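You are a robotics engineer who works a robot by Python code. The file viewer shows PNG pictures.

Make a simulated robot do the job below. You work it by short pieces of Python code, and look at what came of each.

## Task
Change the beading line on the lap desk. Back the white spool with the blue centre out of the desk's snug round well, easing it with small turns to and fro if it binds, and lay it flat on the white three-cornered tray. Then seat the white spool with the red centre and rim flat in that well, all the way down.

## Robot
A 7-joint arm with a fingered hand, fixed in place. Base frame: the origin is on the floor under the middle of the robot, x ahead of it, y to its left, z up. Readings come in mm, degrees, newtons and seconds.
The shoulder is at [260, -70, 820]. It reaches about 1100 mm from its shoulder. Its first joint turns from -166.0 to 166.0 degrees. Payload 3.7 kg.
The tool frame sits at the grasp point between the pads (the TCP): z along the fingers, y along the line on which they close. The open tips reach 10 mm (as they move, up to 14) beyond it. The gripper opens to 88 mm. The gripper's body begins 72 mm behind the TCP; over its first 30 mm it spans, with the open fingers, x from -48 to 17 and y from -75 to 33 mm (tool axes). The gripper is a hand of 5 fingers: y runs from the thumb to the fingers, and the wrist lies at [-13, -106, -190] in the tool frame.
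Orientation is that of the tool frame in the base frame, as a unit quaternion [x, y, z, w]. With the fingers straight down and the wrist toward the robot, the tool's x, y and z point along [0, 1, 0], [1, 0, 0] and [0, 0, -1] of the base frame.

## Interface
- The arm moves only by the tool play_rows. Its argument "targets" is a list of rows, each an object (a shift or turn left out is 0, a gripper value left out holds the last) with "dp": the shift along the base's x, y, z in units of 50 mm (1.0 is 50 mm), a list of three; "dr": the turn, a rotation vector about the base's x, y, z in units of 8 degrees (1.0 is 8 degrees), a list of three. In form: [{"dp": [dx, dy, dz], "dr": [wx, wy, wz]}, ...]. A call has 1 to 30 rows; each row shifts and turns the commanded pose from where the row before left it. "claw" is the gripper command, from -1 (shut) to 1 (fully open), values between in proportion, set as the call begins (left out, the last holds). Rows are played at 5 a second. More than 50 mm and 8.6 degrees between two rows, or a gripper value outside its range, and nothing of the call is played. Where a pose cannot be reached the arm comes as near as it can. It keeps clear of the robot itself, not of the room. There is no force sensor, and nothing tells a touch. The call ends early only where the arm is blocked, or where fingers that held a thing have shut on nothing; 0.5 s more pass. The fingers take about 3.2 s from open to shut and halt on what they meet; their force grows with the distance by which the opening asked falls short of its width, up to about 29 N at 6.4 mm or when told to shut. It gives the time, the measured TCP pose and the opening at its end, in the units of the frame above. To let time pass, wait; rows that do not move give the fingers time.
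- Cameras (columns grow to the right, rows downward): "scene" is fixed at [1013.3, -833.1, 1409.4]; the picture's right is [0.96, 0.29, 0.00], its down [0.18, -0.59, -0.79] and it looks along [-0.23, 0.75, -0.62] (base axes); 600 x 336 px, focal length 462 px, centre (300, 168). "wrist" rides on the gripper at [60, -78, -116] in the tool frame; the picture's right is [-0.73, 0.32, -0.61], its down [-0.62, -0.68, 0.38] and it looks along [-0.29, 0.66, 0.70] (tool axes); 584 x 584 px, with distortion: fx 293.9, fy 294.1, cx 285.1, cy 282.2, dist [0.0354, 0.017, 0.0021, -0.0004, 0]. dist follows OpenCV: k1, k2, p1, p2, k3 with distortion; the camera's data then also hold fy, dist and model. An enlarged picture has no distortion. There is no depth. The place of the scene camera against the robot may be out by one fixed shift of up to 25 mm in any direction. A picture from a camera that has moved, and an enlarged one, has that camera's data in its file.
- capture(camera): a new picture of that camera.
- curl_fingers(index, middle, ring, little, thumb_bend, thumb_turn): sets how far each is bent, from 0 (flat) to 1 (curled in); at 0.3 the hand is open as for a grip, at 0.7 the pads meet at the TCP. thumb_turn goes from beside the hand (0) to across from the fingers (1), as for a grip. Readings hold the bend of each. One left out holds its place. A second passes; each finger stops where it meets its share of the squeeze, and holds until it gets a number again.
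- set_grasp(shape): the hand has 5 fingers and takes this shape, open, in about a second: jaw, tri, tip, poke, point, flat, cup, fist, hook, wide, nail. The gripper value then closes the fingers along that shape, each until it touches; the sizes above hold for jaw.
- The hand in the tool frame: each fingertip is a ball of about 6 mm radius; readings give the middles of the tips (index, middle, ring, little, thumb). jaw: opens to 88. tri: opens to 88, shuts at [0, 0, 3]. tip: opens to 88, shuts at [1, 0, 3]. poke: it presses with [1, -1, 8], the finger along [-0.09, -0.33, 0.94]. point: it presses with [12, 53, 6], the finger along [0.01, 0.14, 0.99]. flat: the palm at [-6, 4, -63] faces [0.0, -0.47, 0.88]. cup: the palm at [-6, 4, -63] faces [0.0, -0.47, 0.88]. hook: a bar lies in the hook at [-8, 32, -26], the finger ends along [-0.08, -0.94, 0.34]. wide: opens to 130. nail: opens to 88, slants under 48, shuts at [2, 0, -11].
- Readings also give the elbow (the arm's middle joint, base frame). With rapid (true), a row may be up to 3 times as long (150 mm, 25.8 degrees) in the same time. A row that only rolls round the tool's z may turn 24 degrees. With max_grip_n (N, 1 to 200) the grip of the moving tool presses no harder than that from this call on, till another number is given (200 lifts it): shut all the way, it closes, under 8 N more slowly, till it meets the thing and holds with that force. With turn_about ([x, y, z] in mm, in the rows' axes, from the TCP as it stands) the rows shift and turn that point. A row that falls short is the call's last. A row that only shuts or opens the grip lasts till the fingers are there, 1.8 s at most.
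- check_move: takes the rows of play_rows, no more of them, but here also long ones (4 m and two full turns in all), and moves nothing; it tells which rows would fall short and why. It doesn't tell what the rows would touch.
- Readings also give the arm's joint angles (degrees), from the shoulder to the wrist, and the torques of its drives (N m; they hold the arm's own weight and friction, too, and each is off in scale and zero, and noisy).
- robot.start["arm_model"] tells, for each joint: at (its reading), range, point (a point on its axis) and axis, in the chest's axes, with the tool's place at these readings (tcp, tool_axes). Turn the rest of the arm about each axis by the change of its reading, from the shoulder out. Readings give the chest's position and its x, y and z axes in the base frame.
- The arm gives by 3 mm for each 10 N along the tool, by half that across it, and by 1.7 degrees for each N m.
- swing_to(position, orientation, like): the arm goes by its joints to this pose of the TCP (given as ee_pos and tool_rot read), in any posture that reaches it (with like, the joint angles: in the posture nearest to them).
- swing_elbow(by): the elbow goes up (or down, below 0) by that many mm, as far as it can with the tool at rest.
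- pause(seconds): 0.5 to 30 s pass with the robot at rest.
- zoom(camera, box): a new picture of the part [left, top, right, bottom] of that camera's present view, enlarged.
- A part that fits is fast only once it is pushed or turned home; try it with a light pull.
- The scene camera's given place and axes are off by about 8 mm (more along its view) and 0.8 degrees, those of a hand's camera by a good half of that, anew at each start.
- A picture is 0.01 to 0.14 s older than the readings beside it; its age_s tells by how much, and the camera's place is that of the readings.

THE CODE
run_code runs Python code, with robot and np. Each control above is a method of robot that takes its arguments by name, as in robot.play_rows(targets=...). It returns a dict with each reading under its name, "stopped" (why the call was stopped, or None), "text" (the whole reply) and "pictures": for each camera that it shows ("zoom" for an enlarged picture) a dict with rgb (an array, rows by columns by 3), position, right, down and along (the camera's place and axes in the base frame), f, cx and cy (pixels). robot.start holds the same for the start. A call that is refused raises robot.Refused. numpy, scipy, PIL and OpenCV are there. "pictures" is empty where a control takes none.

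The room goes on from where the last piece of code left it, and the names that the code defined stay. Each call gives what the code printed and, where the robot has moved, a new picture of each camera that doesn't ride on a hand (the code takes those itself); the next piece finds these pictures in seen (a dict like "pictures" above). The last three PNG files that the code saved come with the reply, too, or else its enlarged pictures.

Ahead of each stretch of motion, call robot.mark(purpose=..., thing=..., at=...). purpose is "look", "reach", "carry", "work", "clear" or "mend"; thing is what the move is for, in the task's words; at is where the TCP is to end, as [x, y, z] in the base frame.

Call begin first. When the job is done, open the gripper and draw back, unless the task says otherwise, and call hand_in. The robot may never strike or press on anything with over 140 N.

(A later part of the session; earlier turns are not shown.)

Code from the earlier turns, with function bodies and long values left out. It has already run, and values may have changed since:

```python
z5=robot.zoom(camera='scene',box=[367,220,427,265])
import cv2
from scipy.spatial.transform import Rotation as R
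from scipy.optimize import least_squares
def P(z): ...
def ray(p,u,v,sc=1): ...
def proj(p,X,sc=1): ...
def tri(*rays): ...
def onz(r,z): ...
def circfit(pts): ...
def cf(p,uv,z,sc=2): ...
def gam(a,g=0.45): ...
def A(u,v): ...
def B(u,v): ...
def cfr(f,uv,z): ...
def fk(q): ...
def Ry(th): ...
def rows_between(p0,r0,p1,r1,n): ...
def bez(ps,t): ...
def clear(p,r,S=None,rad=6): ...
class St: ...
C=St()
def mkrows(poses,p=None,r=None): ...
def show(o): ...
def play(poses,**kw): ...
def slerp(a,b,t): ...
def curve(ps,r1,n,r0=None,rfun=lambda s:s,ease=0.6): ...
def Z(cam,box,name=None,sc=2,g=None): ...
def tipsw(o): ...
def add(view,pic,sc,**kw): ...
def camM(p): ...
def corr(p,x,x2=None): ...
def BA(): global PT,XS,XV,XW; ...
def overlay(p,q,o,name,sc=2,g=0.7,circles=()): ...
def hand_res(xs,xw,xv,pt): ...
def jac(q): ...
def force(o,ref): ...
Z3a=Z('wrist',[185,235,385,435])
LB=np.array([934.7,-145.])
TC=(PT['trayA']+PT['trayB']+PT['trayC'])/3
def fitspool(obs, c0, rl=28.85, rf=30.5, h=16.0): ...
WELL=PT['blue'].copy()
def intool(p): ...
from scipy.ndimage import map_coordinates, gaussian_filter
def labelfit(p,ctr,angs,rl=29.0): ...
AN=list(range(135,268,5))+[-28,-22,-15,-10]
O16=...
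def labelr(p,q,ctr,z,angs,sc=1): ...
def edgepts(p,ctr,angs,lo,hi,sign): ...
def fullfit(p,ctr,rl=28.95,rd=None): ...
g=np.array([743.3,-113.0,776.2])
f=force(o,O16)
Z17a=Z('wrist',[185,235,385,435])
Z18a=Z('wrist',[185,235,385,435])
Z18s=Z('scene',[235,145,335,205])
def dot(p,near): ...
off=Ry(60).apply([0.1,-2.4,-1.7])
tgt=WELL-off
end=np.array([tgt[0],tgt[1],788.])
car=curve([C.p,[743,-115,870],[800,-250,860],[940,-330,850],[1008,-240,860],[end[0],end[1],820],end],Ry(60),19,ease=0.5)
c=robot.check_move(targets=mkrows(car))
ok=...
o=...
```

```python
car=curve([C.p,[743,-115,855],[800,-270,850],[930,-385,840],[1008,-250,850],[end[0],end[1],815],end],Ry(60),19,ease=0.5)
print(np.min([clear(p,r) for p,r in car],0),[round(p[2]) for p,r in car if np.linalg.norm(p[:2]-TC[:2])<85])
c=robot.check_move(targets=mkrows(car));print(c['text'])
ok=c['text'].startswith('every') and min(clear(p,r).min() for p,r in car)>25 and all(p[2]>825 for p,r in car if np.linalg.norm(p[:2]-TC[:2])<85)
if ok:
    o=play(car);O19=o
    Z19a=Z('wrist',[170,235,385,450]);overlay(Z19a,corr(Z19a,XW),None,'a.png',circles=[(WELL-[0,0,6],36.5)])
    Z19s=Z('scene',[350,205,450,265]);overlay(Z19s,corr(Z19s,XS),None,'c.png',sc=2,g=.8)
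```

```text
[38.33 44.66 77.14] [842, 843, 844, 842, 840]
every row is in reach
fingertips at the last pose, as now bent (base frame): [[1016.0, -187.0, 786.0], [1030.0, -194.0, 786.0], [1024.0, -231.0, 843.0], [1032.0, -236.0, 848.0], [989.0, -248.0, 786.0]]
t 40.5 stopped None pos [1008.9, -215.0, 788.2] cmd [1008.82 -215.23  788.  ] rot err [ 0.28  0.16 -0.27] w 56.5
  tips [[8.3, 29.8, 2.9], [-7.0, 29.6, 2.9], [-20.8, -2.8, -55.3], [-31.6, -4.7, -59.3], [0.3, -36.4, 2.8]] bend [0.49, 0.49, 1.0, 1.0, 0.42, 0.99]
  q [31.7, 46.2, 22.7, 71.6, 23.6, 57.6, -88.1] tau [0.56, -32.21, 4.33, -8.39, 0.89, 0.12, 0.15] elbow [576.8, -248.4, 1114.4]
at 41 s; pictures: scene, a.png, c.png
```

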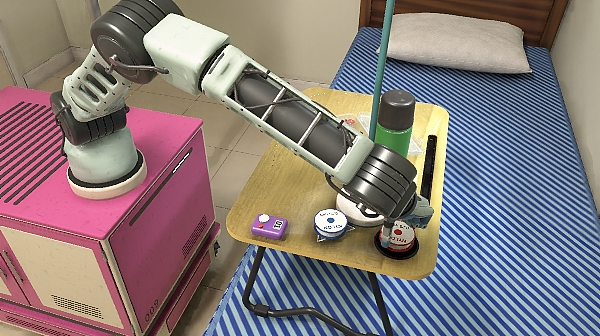

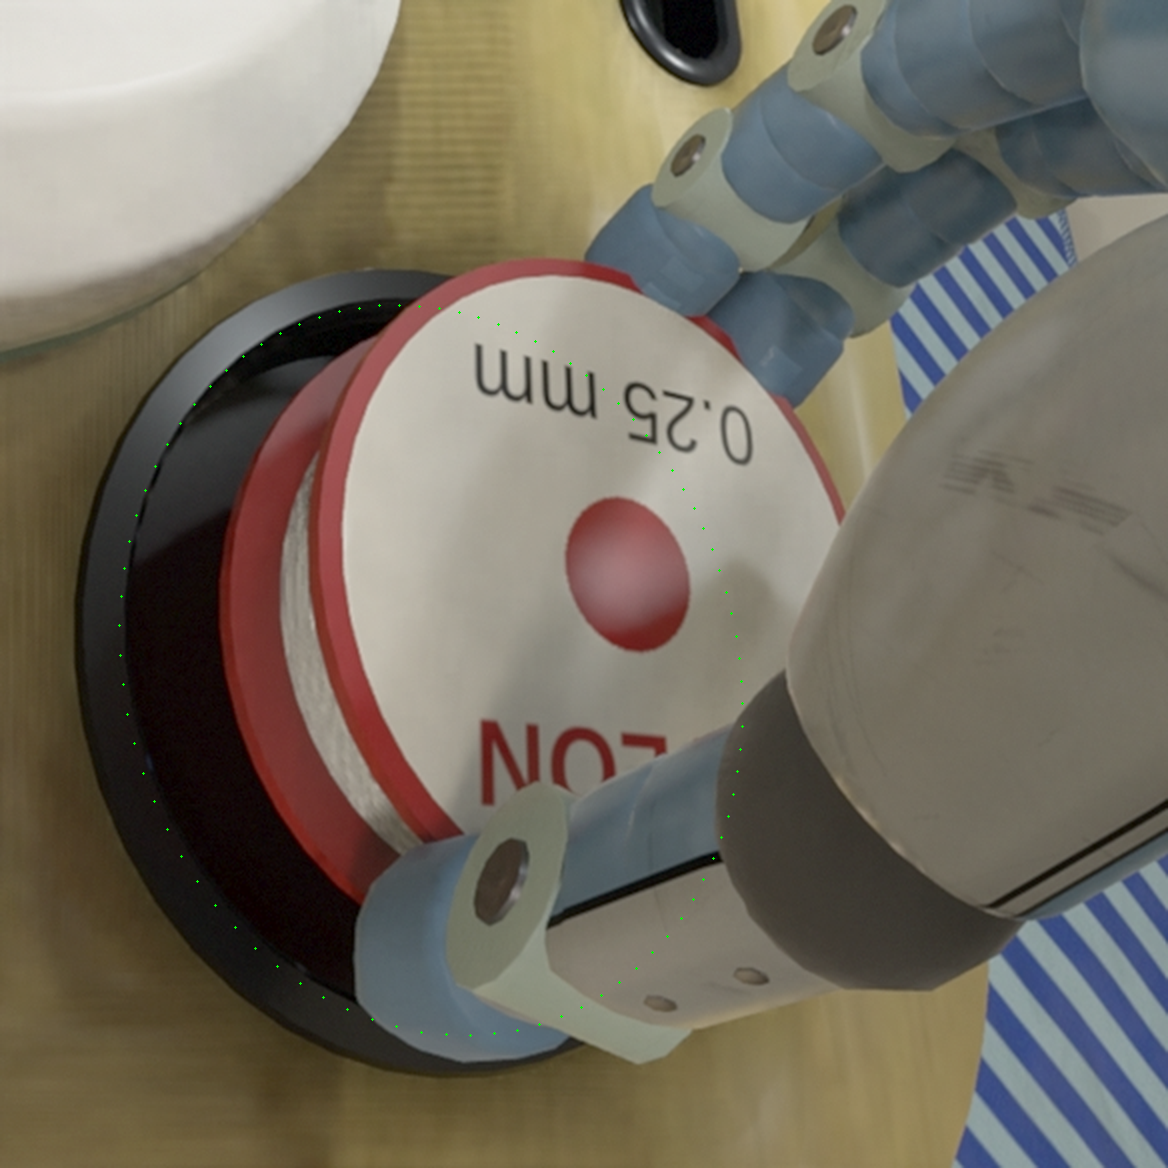

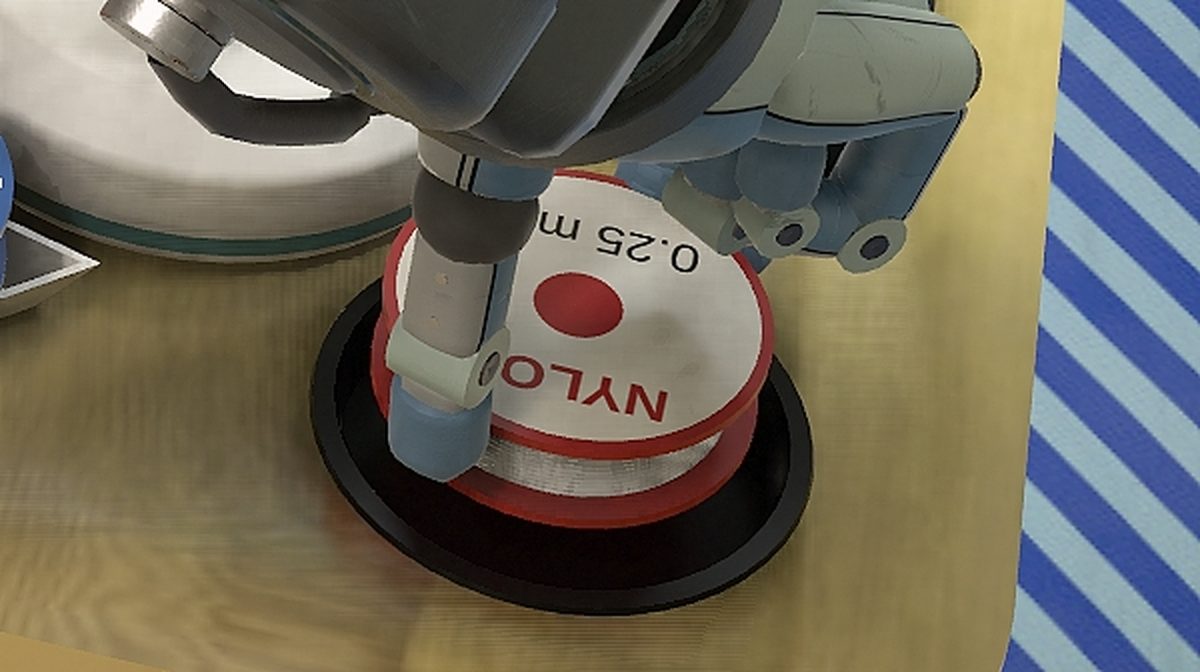

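```python
X,e=tri(ray(corr(Z19s,XS),578,305,2),ray(corr(Z19a,XW),629,574,2));print(X,e,WELL)
d=np.clip(WELL[:2]-X[:2],-2,2);e2=end[:2]+d
robot.mark(purpose='work',thing='seat the white spool with the red centre and rim in the well',at=[float(e2[0]),float(e2[1]),767])
o=play([([e2[0],e2[1],z],Ry(60)) for z in (784,779.5,775.5,772,769.5,767.7,766.5)]);O20=o
print(force(o,O19))
Z20a=Z('wrist',[185,235,385,435]);overlay(Z20a,corr(Z20a,XW),None,'a.png')
Z20s=Z('scene',[350,205,450,265]);overlay(Z20s,corr(Z20s,XS),None,'c.png',sc=2,g=.8,circles=[(WELL,30.7)])
```

```text
[1006.98 -217.99  790.07] [array([0.1, 0.1, 0.1]), array([-0.1, -0.1, -0.1])] [1007.53 -217.26  768.96]
t 42.2 stopped None pos [1008.4, -214.4, 768.3] cmd [1009.37 -214.49  766.5 ] rot err [-0.08  0.14 -0.13] w 56.3
  tips [[8.3, 29.8, 2.9], [-7.0, 29.6, 2.9], [-20.8, -2.8, -55.3], [-31.6, -4.7, -59.3], [0.3, -36.4, 2.8]] bend [0.49, 0.49, 1.0, 1.0, 0.42, 0.99]
  q [31.6, 47.3, 22.8, 72.5, 23.6, 55.9, -89.0] tau [1.33, -28.67, 2.53, -6.79, 0.01, 0.08, 0.17] elbow [581.6, -249.3, 1106.8]
[0.64 1.54 4.88]
at 42 s; pictures: scene, a.png, c.png
```

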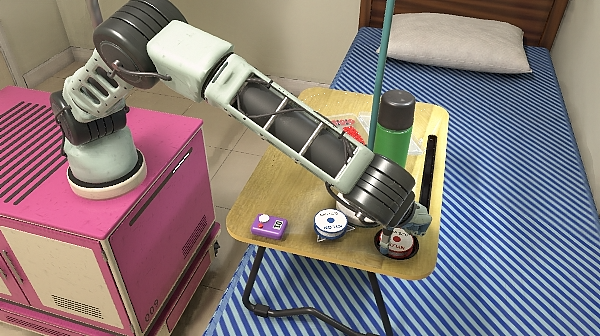

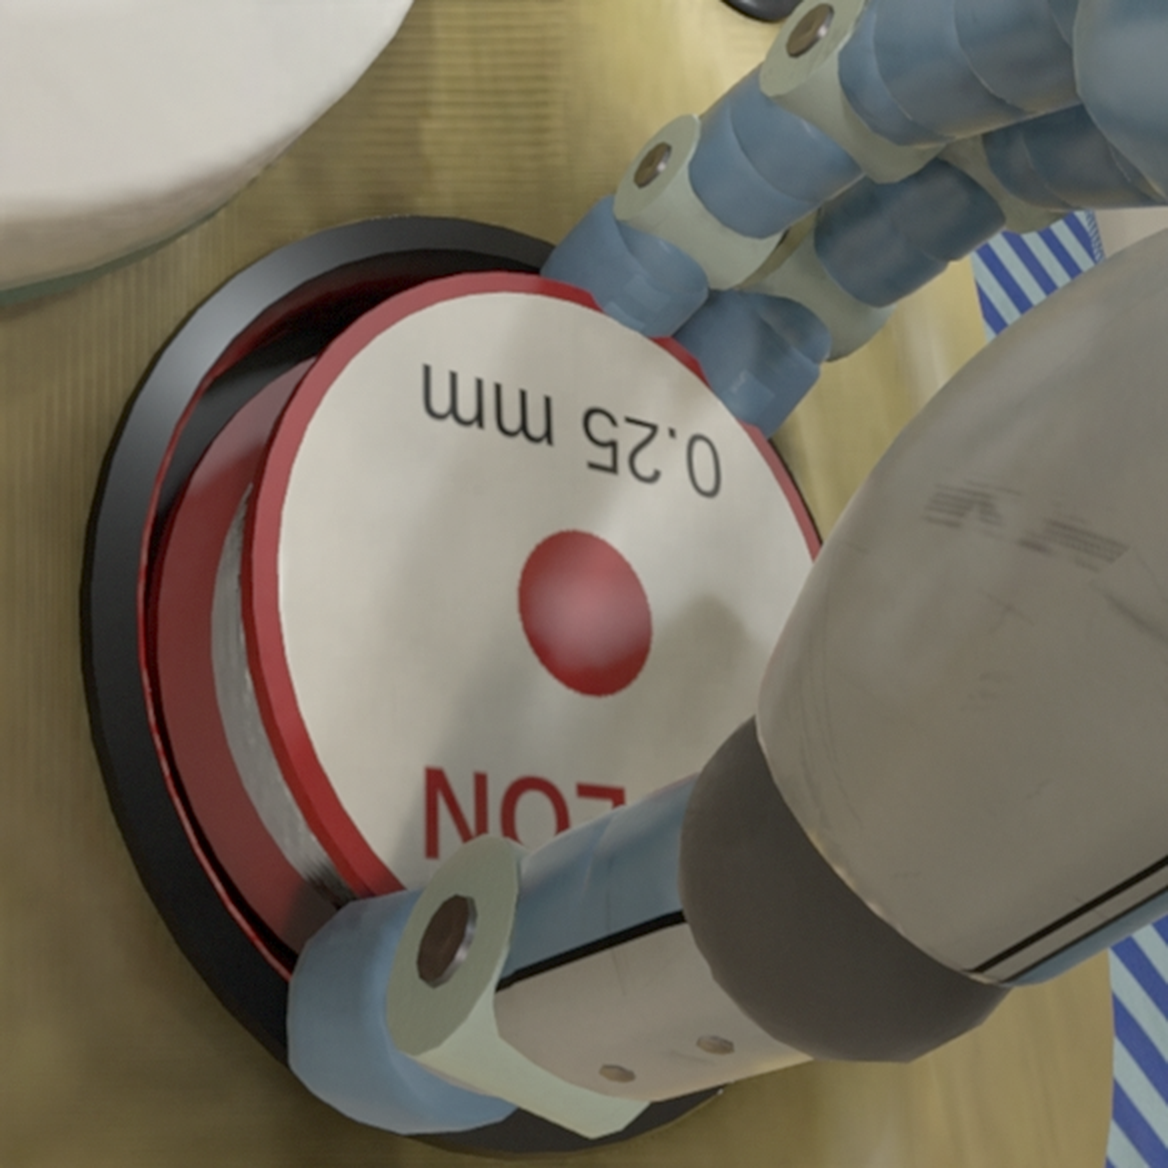

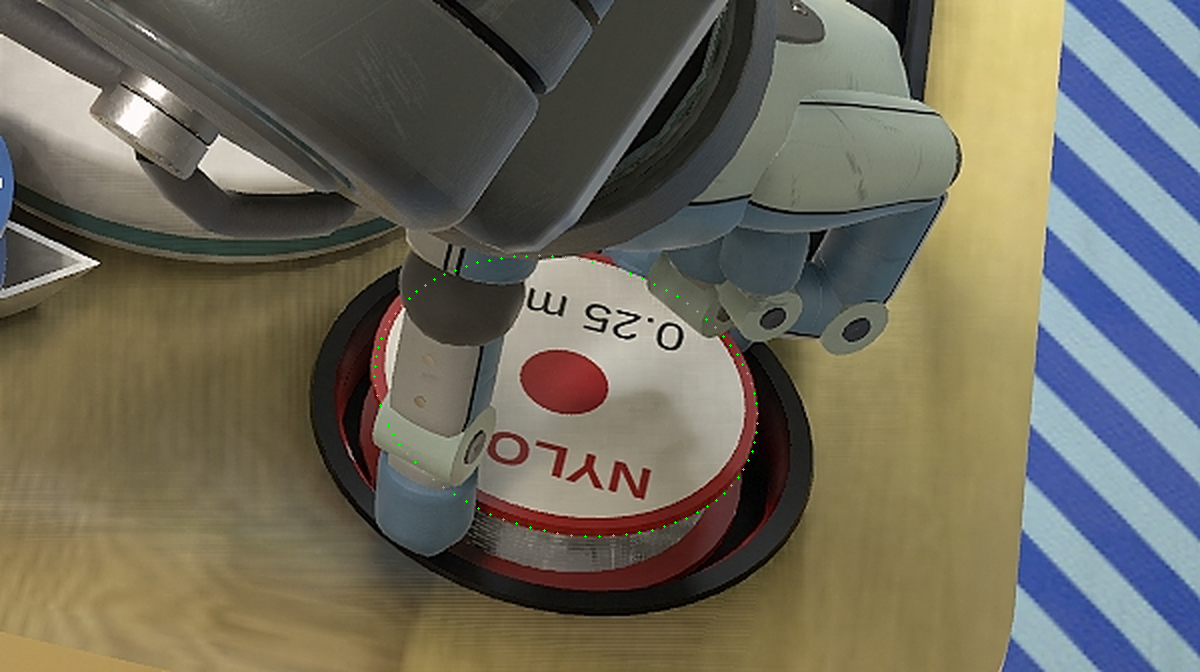

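```python
print(tri(ray(corr(Z20s,XS),*dot(Z20s,(564,382)),2),ray(corr(Z20a,XW),586,612,2)))
robot.mark(purpose='clear',thing='white spool with the red centre and rim',at=[float(e2[0]),float(e2[1]),767])
o=play([(C.p,C.r)],claw=0.66);O21=o
print(force(o,O19))
Z21a=Z('wrist',[185,235,385,435]);overlay(Z21a,corr(Z21a,XW),None,'a.png')
Z21s=Z('scene',[350,205,450,265]);overlay(Z21s,corr(Z21s,XS),None,'c.png',sc=2,g=.8,circles=[(WELL,30.7)])
```

```text
(array([1007.01, -217.25,  771.43]), [array([0.1, 0.1, 0.1]), array([-0.1, -0.1, -0.1])])
t 43.7 stopped None pos [1006.2, -223.6, 768.7] cmd [1009.37 -214.49  766.5 ] rot err [ 0.11 -0.03 -0.38] w 73.3
  tips [[5.3, 37.2, 6.1], [-6.8, 39.0, 2.1], [-21.1, -4.9, -47.8], [-31.0, -6.7, -53.6], [0.8, -43.1, 2.9]] bend [0.39, 0.4, 0.96, 0.98, 0.37, 0.98]
  q [32.3, 47.2, 22.9, 72.8, 23.7, 55.8, -89.6] tau [-12.47, -27.43, 11.8, -5.55, 3.63, -0.28, 0.46] elbow [578.9, -254.9, 1107.2]
[ -9.93 -15.6    6.72]
at 44 s; pictures: scene, a.png, c.png
```

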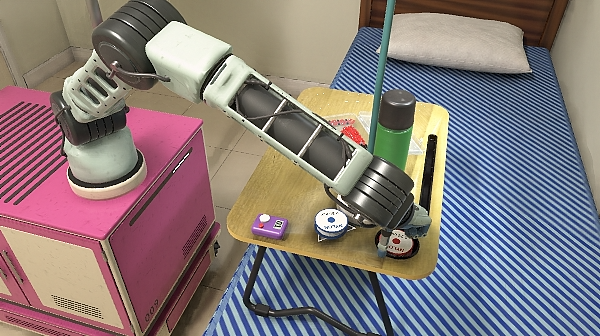

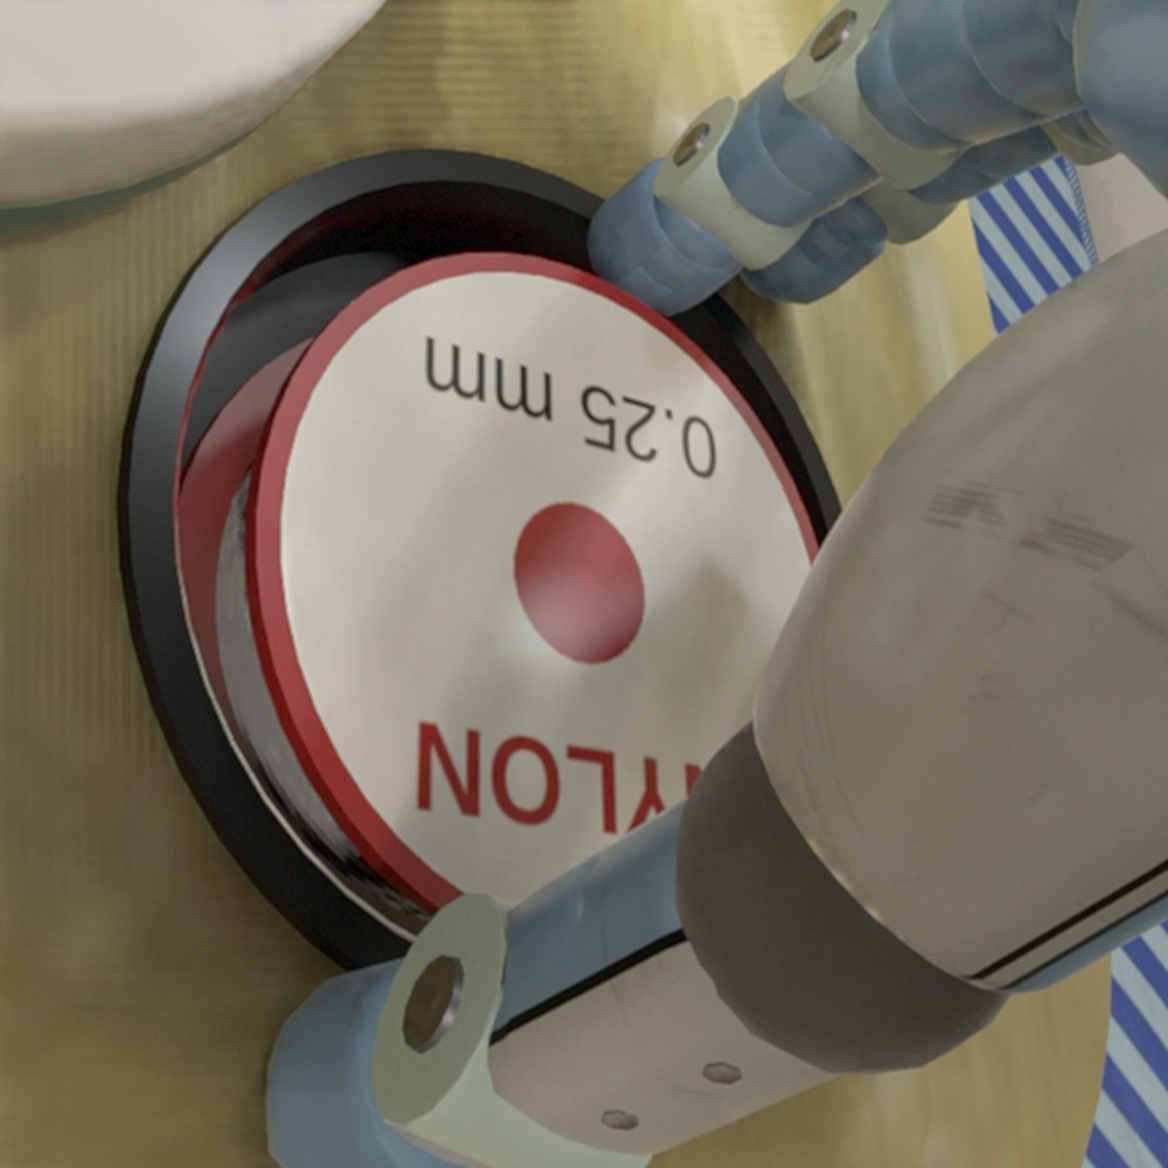

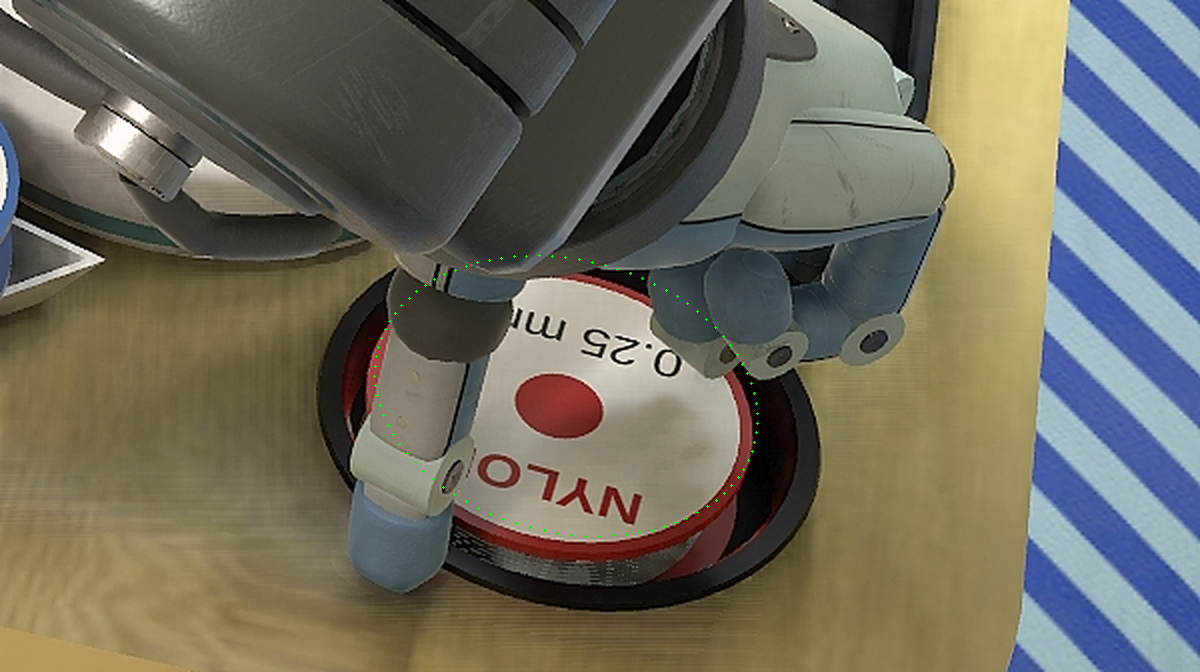

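```python
robot.mark(purpose='clear',thing='white spool with the red centre and rim',at=[1004,-226,797])
o=play([(p,Ry(60)) for p in ([1007,-220,767],[1005,-224.5,768.3],[1004.3,-226,770.5],[1004.3,-226,774],[1004.3,-226,780],[1004.3,-226,788],[1004.3,-226,797])]);O22=o
print(force(o,O19))
Z22a=Z('wrist',[170,235,385,450]);overlay(Z22a,corr(Z22a,XW),None,'a.png')
Z22s=Z('scene',[350,205,450,265]);overlay(Z22s,corr(Z22s,XS),None,'c.png',sc=2,g=.8,circles=[(WELL,30.7)])
```

```text
t 46.0 stopped None pos [1002.3, -224.9, 797.8] cmd [1004.3 -226.   797. ] rot err [ 0.31  0.27 -0.13] w 73.7
  tips [[7.5, 42.9, 2.8], [-6.5, 43.7, 2.9], [-20.6, -5.5, -47.8], [-30.7, -6.1, -52.6], [0.8, -43.1, 2.9]] bend [0.37, 0.37, 0.95, 0.96, 0.37, 0.98]
  q [32.7, 45.6, 22.9, 71.5, 23.4, 58.8, -88.3] tau [0.76, -31.46, 4.54, -8.09, 0.95, 0.13, 0.12] elbow [572.5, -251.8, 1118.1]
[-0.16 -0.34  0.72]
at 46 s; pictures: scene, a.png, c.png
```

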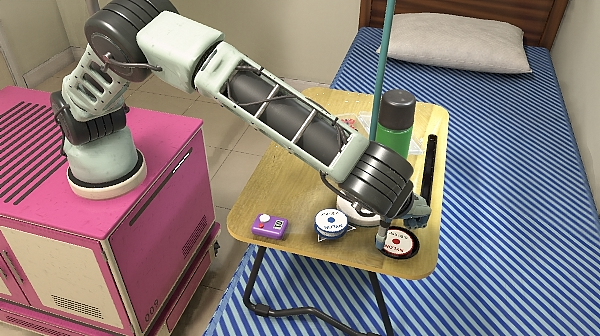

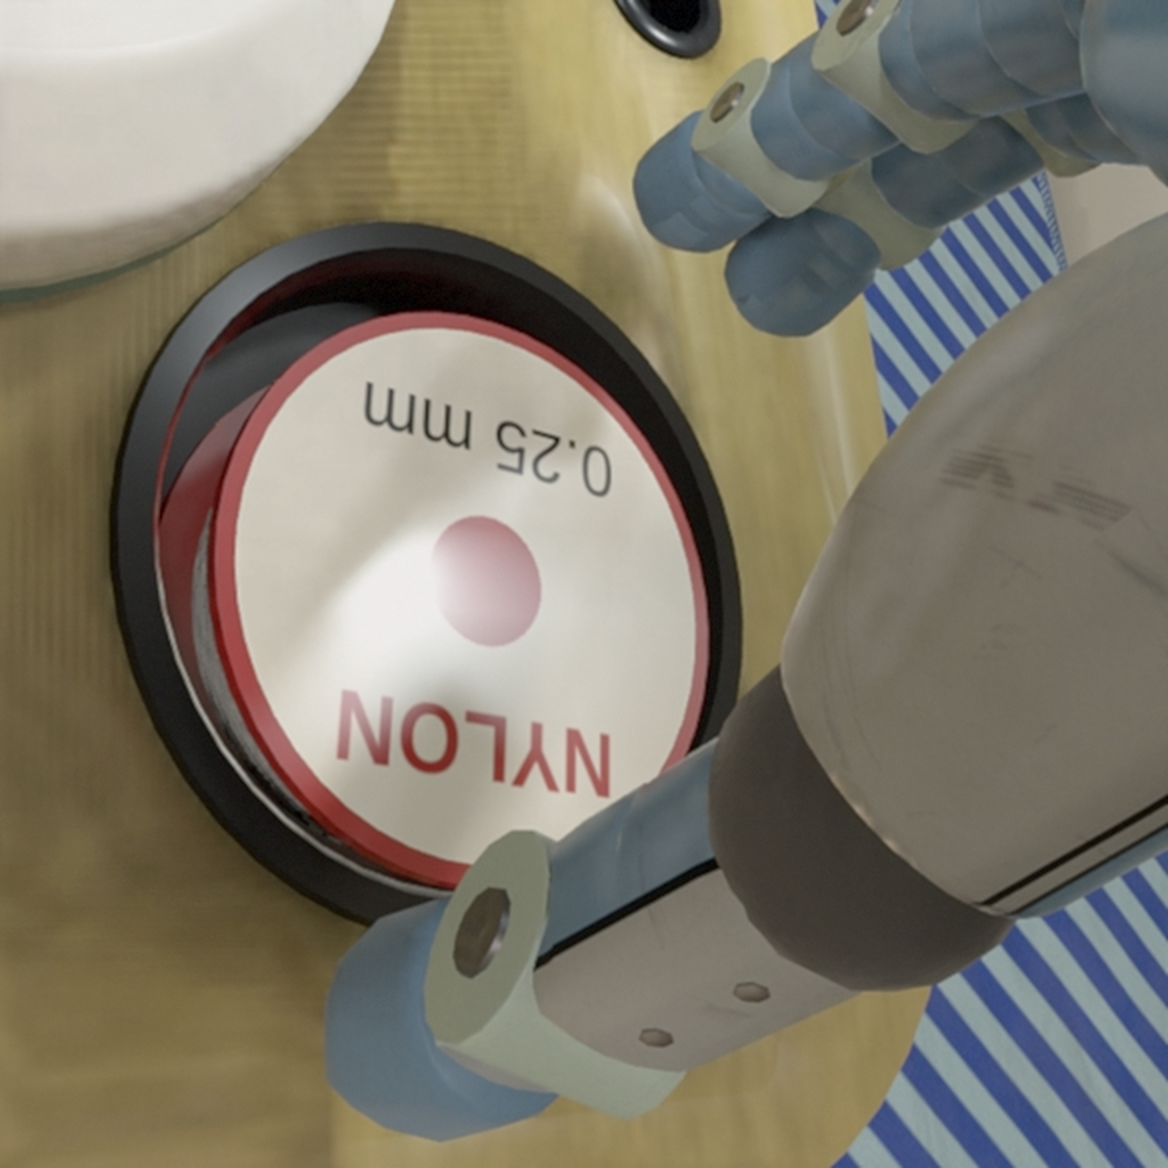

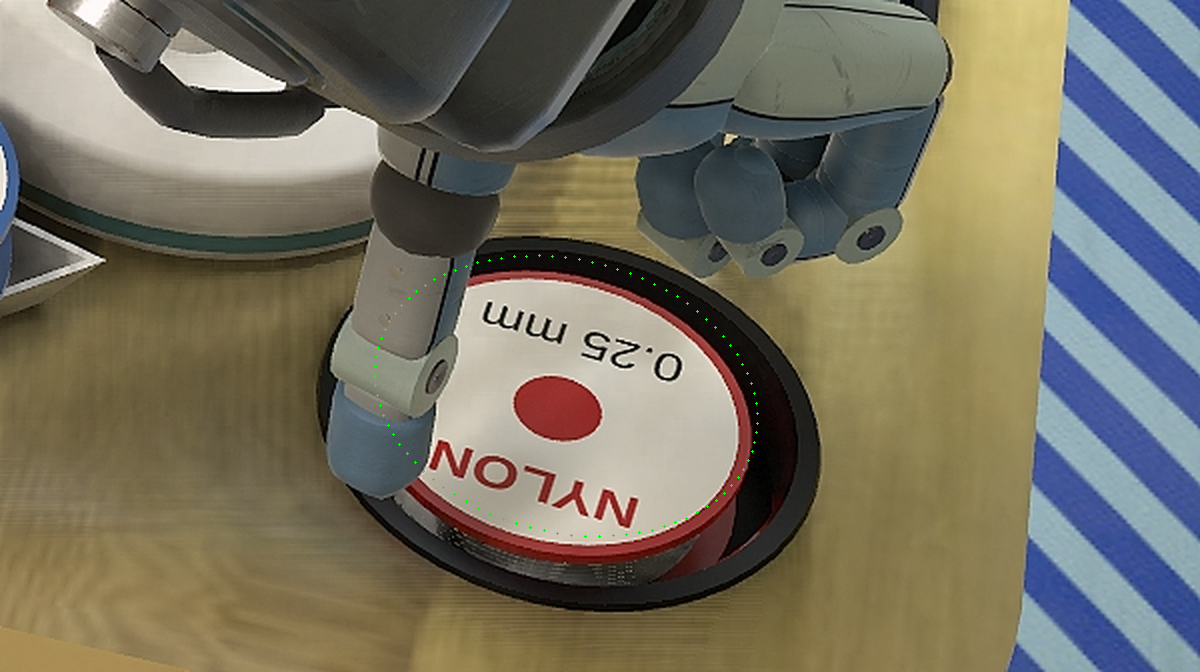

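```python
def edges3d(p,q,c,r,angs,span,sign,chan):
    a=p['rgb'].astype(float);a=a.min(2) if chan=='min' else a[...,:2].mean(2)-0.0*a[...,2];a=gaussian_filter(a,0.6);out=[]
    for an in angs:
        rs=np.arange(r-span,r+span,.02);X=np.array(c)+rs[:,None]*np.array([np.cos(np.radians(an)),np.sin(np.radians(an)),0]);uv=proj(q,X)
        v=map_coordinates(a,[uv[:,1],uv[:,0]],order=3);gr=np.gradient(v)*sign;i=gr.argmin()
        if gr[i]<-1.0 and 3<i<len(rs)-4: out.append(uv[i])
    return out
def fit2(views,c,r,span,sign,chan):
    for it in range(2):
        rays=[]
        for p,q,angs in views: rays+=[ray(q,*u) for u in edges3d(p,q,c,r,angs,span,sign,chan)]
        def res(x):
            n=R.from_rotvec([x[3]/100,x[4]/100,0]).apply([0,0,1.]);cc=x[:3]
            return [np.linalg.norm(o+d*((cc-o)@n)/(d@n)-cc)-x[5] for o,d in rays]
        s=least_squares(res,np.r_[c,0,0,r],loss='cauchy',f_scale=.15);c=s.x[:3];r=s.x[5]
    print('  c',c,'tilt',np.degrees(s.x[3:5]/100),'r',round(r,2),'n',len(rays),'med',round(np.median(abs(s.fun)),3));return c
ALL=list(range(-60,200,4))
qs=corr(Z22s,XS);qw=corr(Z22a,XW)
X,e=tri(ray(qs,558,408,2),ray(qw,486,581,2));print(X,e)
v=[(Z22s,qs,range(-110,110,4)),(Z22a,qw,range(-20,230,4))]
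print('red');a=fit2(v,X,29,1.3,1,'min');b=fit2(v,WELL+[1.2,1,-6.3],40.2,2,-1,'y');print(a-b)
v=[(P(z5),corr(P(z5),XS),range(-110,110,4)),(Z3a,corr(Z3a,XW,XV['w3']),range(10,220,4))]
print('blue at start');a=fit2(v,WELL,29,1.3,1,'min');b=fit2(v,WELL+[0,0,-6.3],40.2,2,-1,'y');print(a-b)
Zc=Z('scene',[367,220,427,265],'c.png',g=0.5)
```

```text
[1007.11 -221.15  769.66] [array([0.3, 0.3, 0.3]), array([-0.3, -0.3, -0.3])]
red
  c [1008.46 -220.08  768.33] tilt [ 0.07 -0.44] r 28.95 n 109 med 0.049
  c [1010.23 -215.07  761.62] tilt [ 0.42 -0.78] r 40.77 n 111 med 0.107
[-1.78 -5.02  6.7 ]
blue at start
  c [1007.62 -217.15  768.94] tilt [-0.03  0.12] r 28.97 n 108 med 0.046
  c [1007.37 -217.75  762.74] tilt [0.09 0.38] r 41.04 n 94 med 0.07
[0.25 0.61 6.19]
at 46 s; pictures: c.png
```

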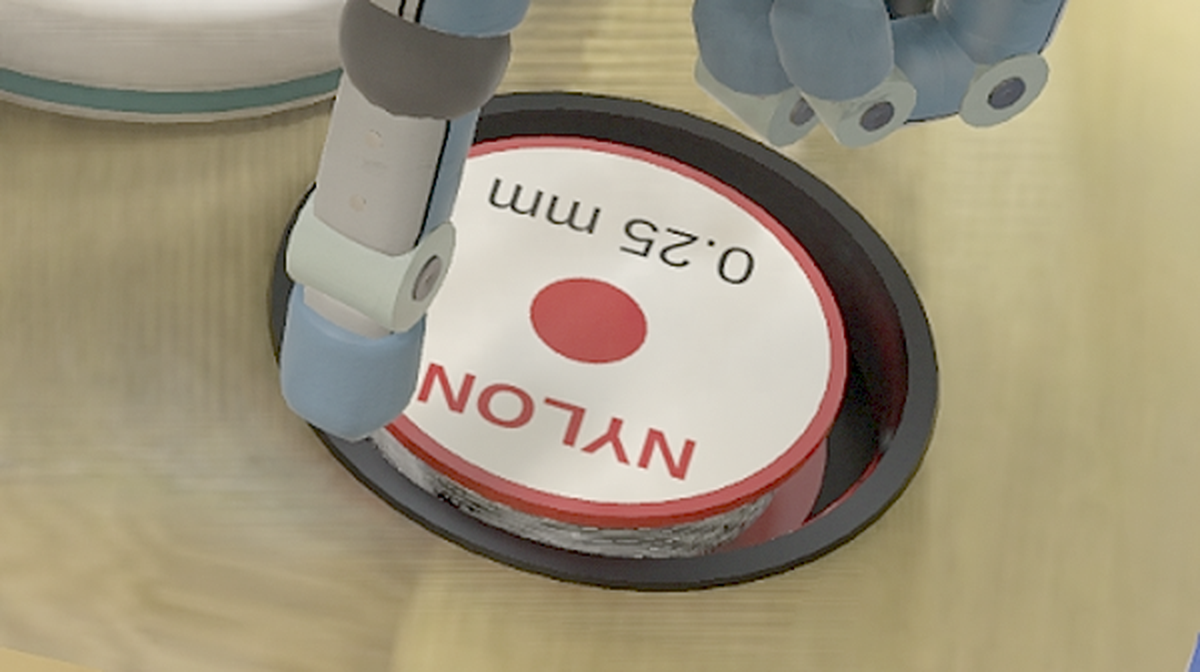

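```python
a0=np.array([1008.2,-221.2]);a1=a0+[1.9,5.4]
robot.mark(purpose='work',thing='press the white spool with the red centre and rim home in the well',at=[float(a1[0]),float(a1[1]),778])
o=play([([*(C.p[:2]+(a0-C.p[:2])*min(1,(i+1)/5)),z],Ry(60)) for i,z in enumerate((795.5,793,790,787,784,781.5,779,777.3,776.2))],claw=-0.2);O23=o
f=force(o,O22);print(f)
Z23a=Z('wrist',[185,235,385,435]);overlay(Z23a,corr(Z23a,XW),None,'b.png')
if 1.5<f[2]<14 and not o['stopped']:
    o=play([([*(a0+(a1-a0)*s),z],Ry(60)) for s,z in ((.3,776.2),(.7,776.2),(1,776),(1,775),(1,774.4))]);O24=o
    print(force(o,O22))
Z24a=Z('wrist',[185,235,385,435]);overlay(Z24a,corr(Z24a,XW),None,'a.png')
Z24s=Z('scene',[350,205,450,265]);overlay(Z24s,corr(Z24s,XS),None,'c.png',sc=2,g=.8,circles=[(WELL+[1.2,1,0],30.7)])
```

```text
t 47.8 stopped None pos [1008.3, -223.2, 777.0] cmd [1008.2 -221.2  776.2] rot err [ 0.31  0.27 -0.13] w 34.1
  tips [[6.9, 24.3, 3.2], [-6.0, 23.7, 3.2], [-21.9, -6.1, -45.9], [-30.7, -6.1, -52.6], [-0.2, -24.5, 2.8]] bend [0.54, 0.54, 0.95, 0.96, 0.55, 1.0]
  q [32.3, 47.1, 23.0, 71.8, 23.4, 57.1, -88.9] tau [0.11, -31.88, 3.85, -7.81, 0.67, 0.07, 0.24] elbow [578.1, -252.2, 1110.1]
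[0.33 0.44 0.44]
at 48 s; pictures: scene, b.png, a.png, c.png
```

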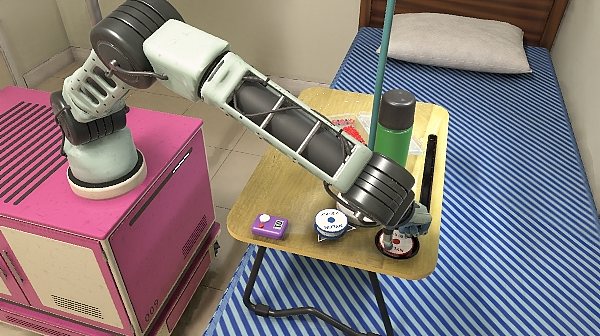

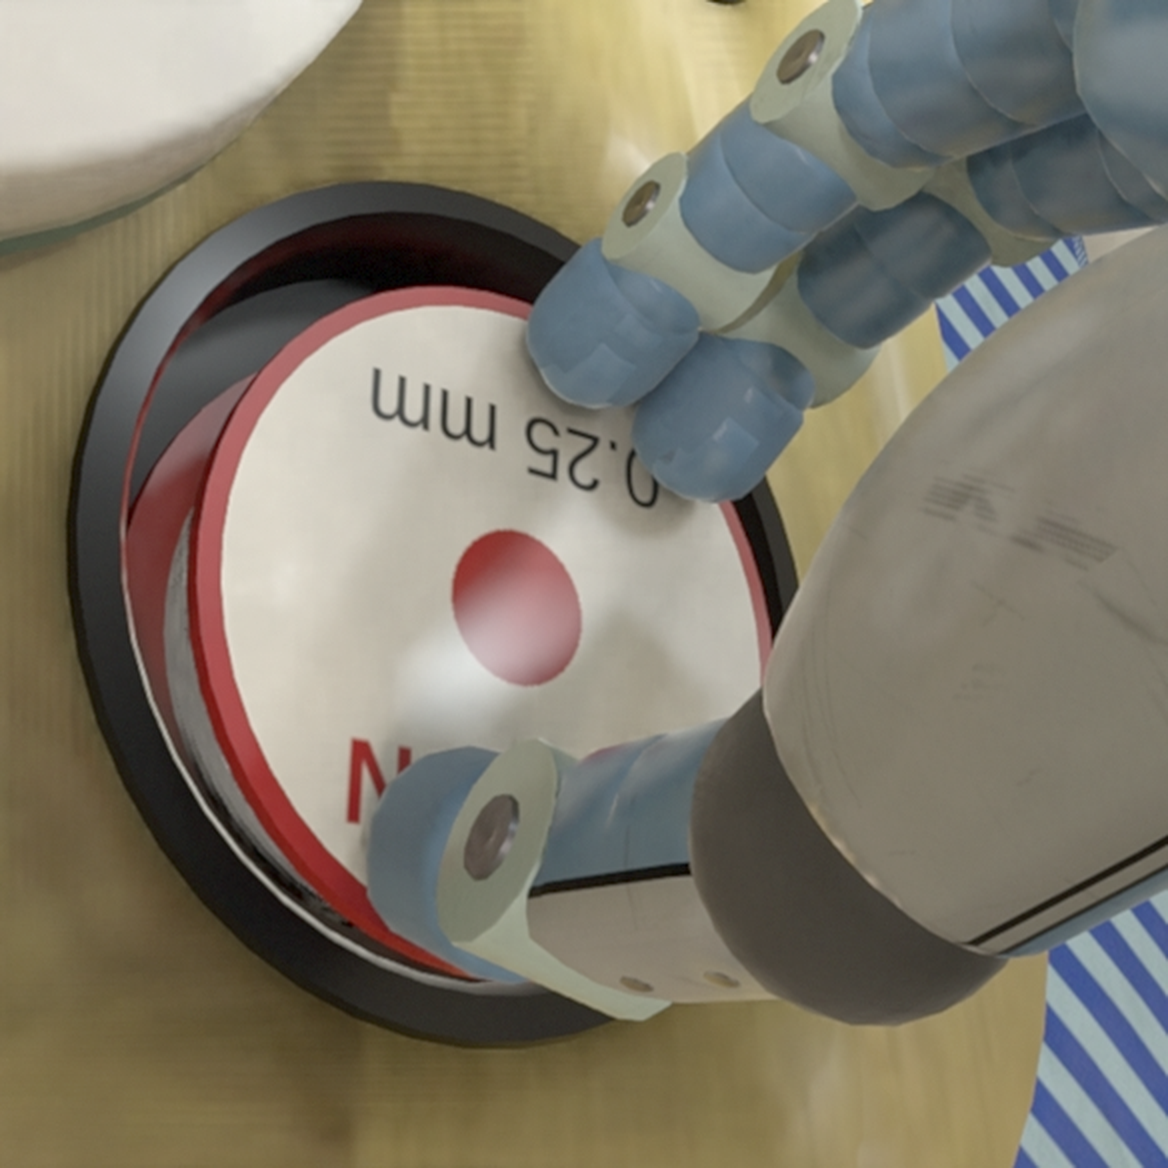

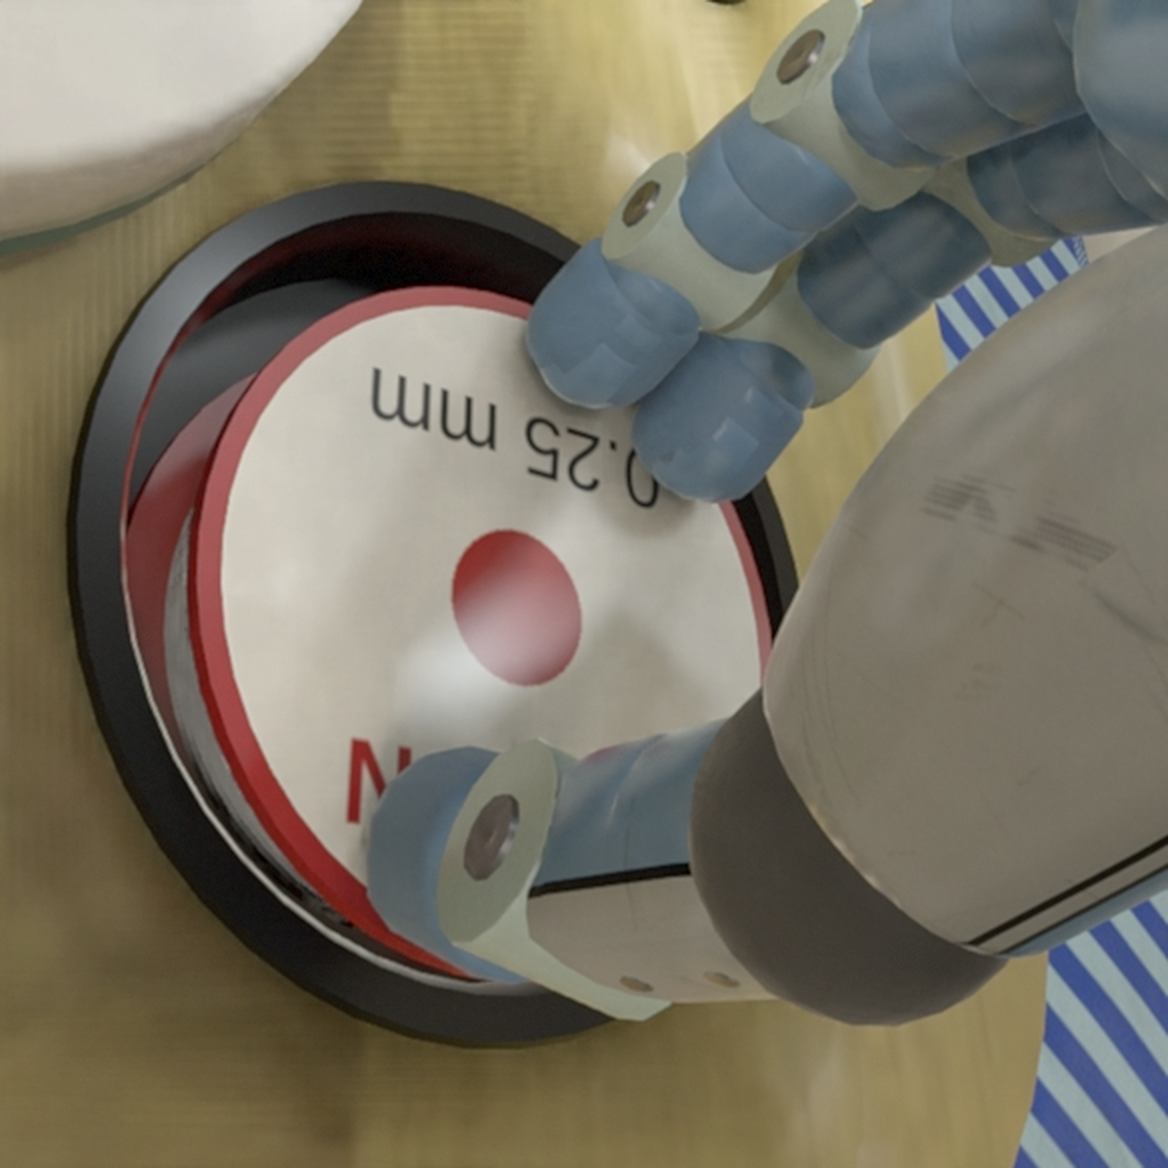

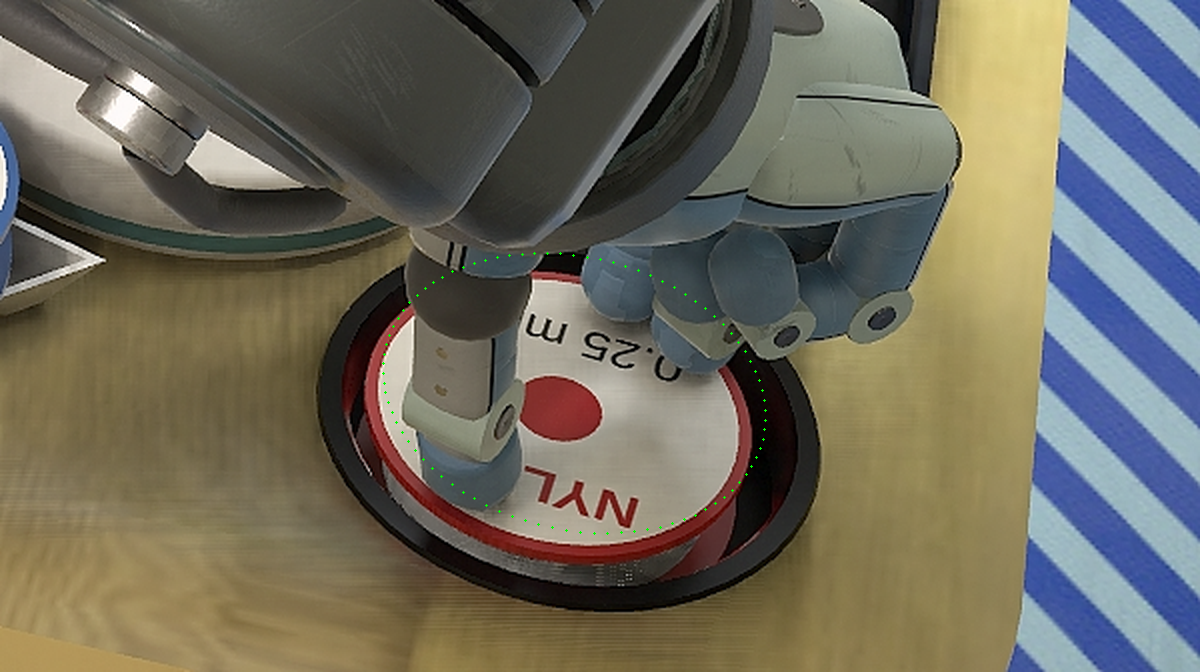

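```python
a1=a0+[2.6,5.8]
o=play([([*(a0+(a1-a0)*s),z],Ry(60)) for s,z in ((0,774.8),(0,774),(.3,774),(.7,774),(1,774),(1,773),(1,772.2))]);O24=o
print(force(o,O23))
Z24a=Z('wrist',[185,235,385,435]);overlay(Z24a,corr(Z24a,XW),None,'a.png')
Z24s=Z('scene',[350,205,450,265]);overlay(Z24s,corr(Z24s,XS),None,'c.png',sc=2,g=.8,circles=[(WELL+[1.2,1,0],30.7)])
```

```text
t 49.7 stopped None pos [1009.3, -218.0, 776.5] cmd [1010.8 -215.4  772.2] rot err [ 0.31  0.27 -0.13] w 34.5
  tips [[8.4, 24.1, 4.6], [-6.0, 23.7, 3.2], [-21.9, -6.1, -45.9], [-30.7, -6.1, -52.6], [0.1, -24.6, 1.9]] bend [0.53, 0.54, 0.95, 0.96, 0.54, 1.0]
  q [31.8, 47.2, 23.0, 71.6, 23.3, 56.8, -88.5] tau [-0.76, -27.11, 2.99, -5.85, -0.01, -0.04, 0.16] elbow [582.3, -250.0, 1109.0]
[-0.88 -0.28  6.33]
at 50 s; pictures: scene, a.png, c.png
```

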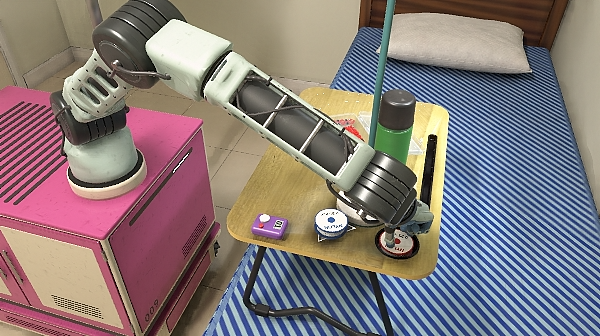

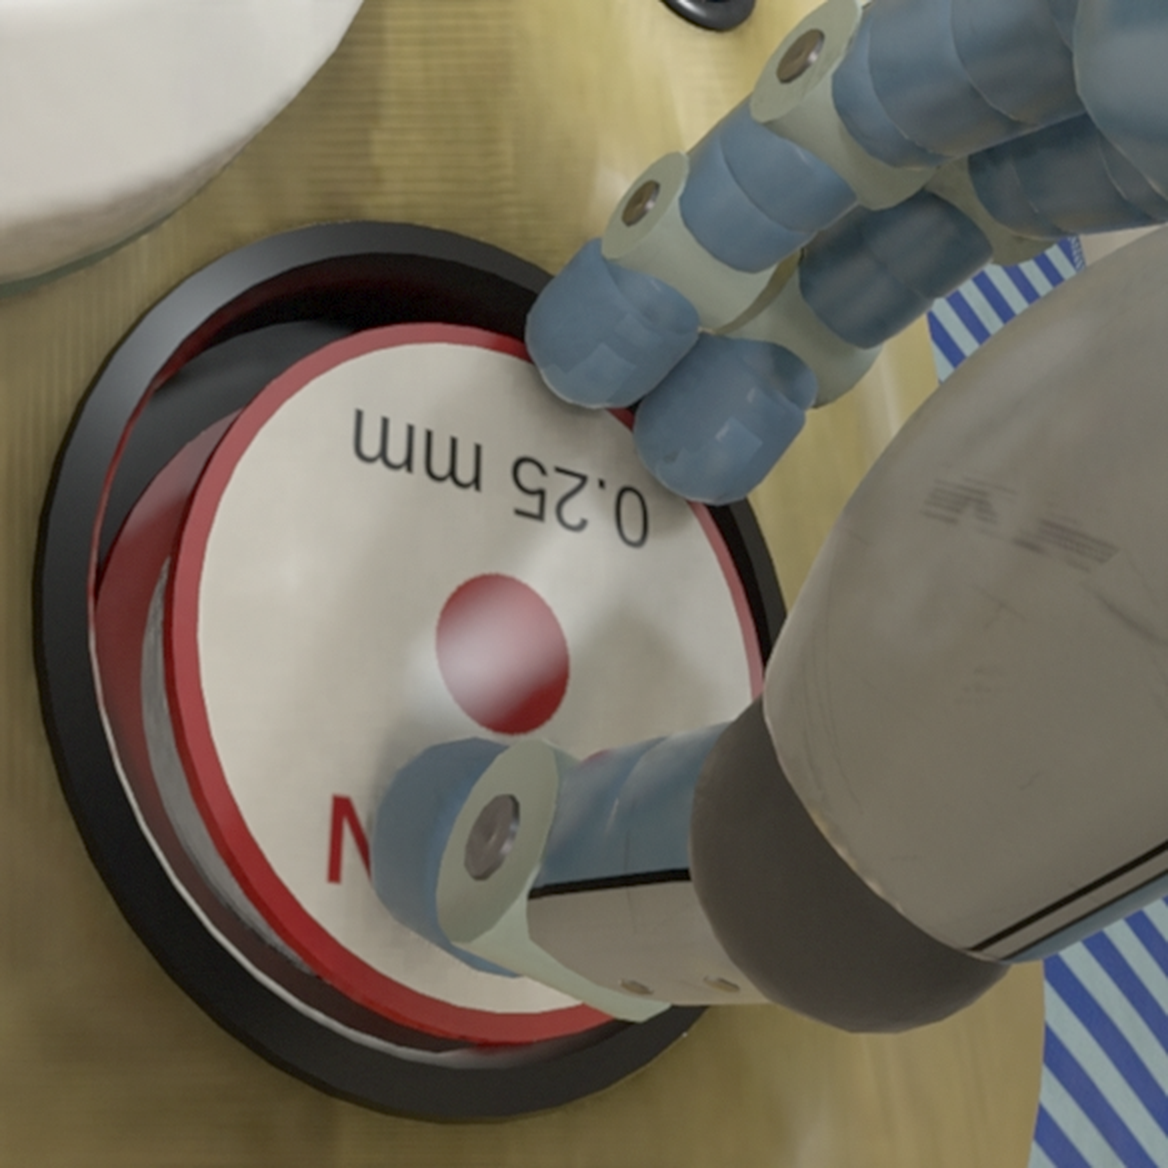

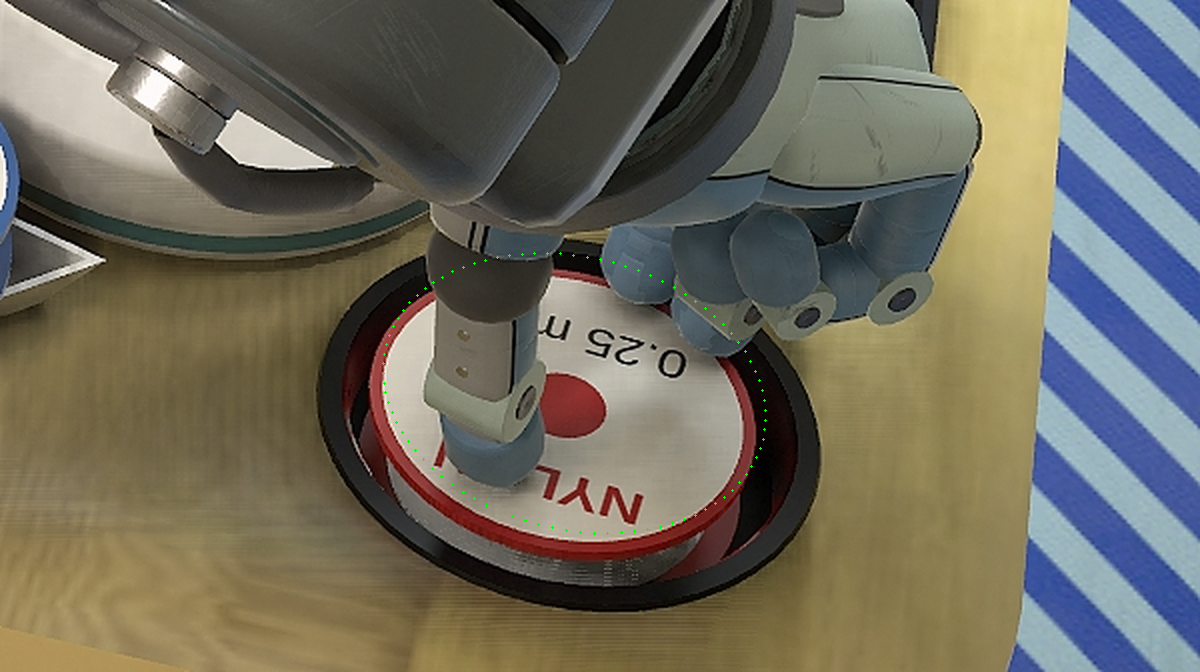

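```python
a2=a1+[2.2,4.8]
robot.mark(purpose='work',thing='press the white spool with the red centre and rim home in the well',at=[float(a2[0]),float(a2[1]),776])
o=play([([*(a1+(a2-a1)*s),772.2],Ry(60)) for s in (.35,.7,1)]);O25=o
print(force(o,O23))
Z25a=Z('wrist',[185,235,385,435]);overlay(Z25a,corr(Z25a,XW),None,'a.png')
Z25s=Z('scene',[350,205,450,265]);overlay(Z25s,corr(Z25s,XS),None,'c.png',sc=2,g=.8,circles=[(WELL+[1.2,1,0],30.7)])
```

```text
t 50.7 stopped None pos [1012.0, -214.0, 776.2] cmd [1013.  -210.6  772.2] rot err [-0.02  0.36 -0.38] w 38.3
  tips [[7.4, 24.9, 2.7], [-6.7, 24.1, 3.1], [-21.9, -6.1, -45.9], [-30.7, -6.1, -52.6], [-0.7, -27.7, 2.3]] bend [0.54, 0.54, 0.95, 0.96, 0.52, 1.0]
  q [31.1, 47.2, 22.7, 71.4, 23.0, 56.7, -87.8] tau [-1.29, -26.25, 3.68, -5.5, 0.5, -0.04, 0.21] elbow [581.2, -246.3, 1108.1]
[-1.74 -1.85  6.97]
at 51 s; pictures: scene, a.png, c.png
```

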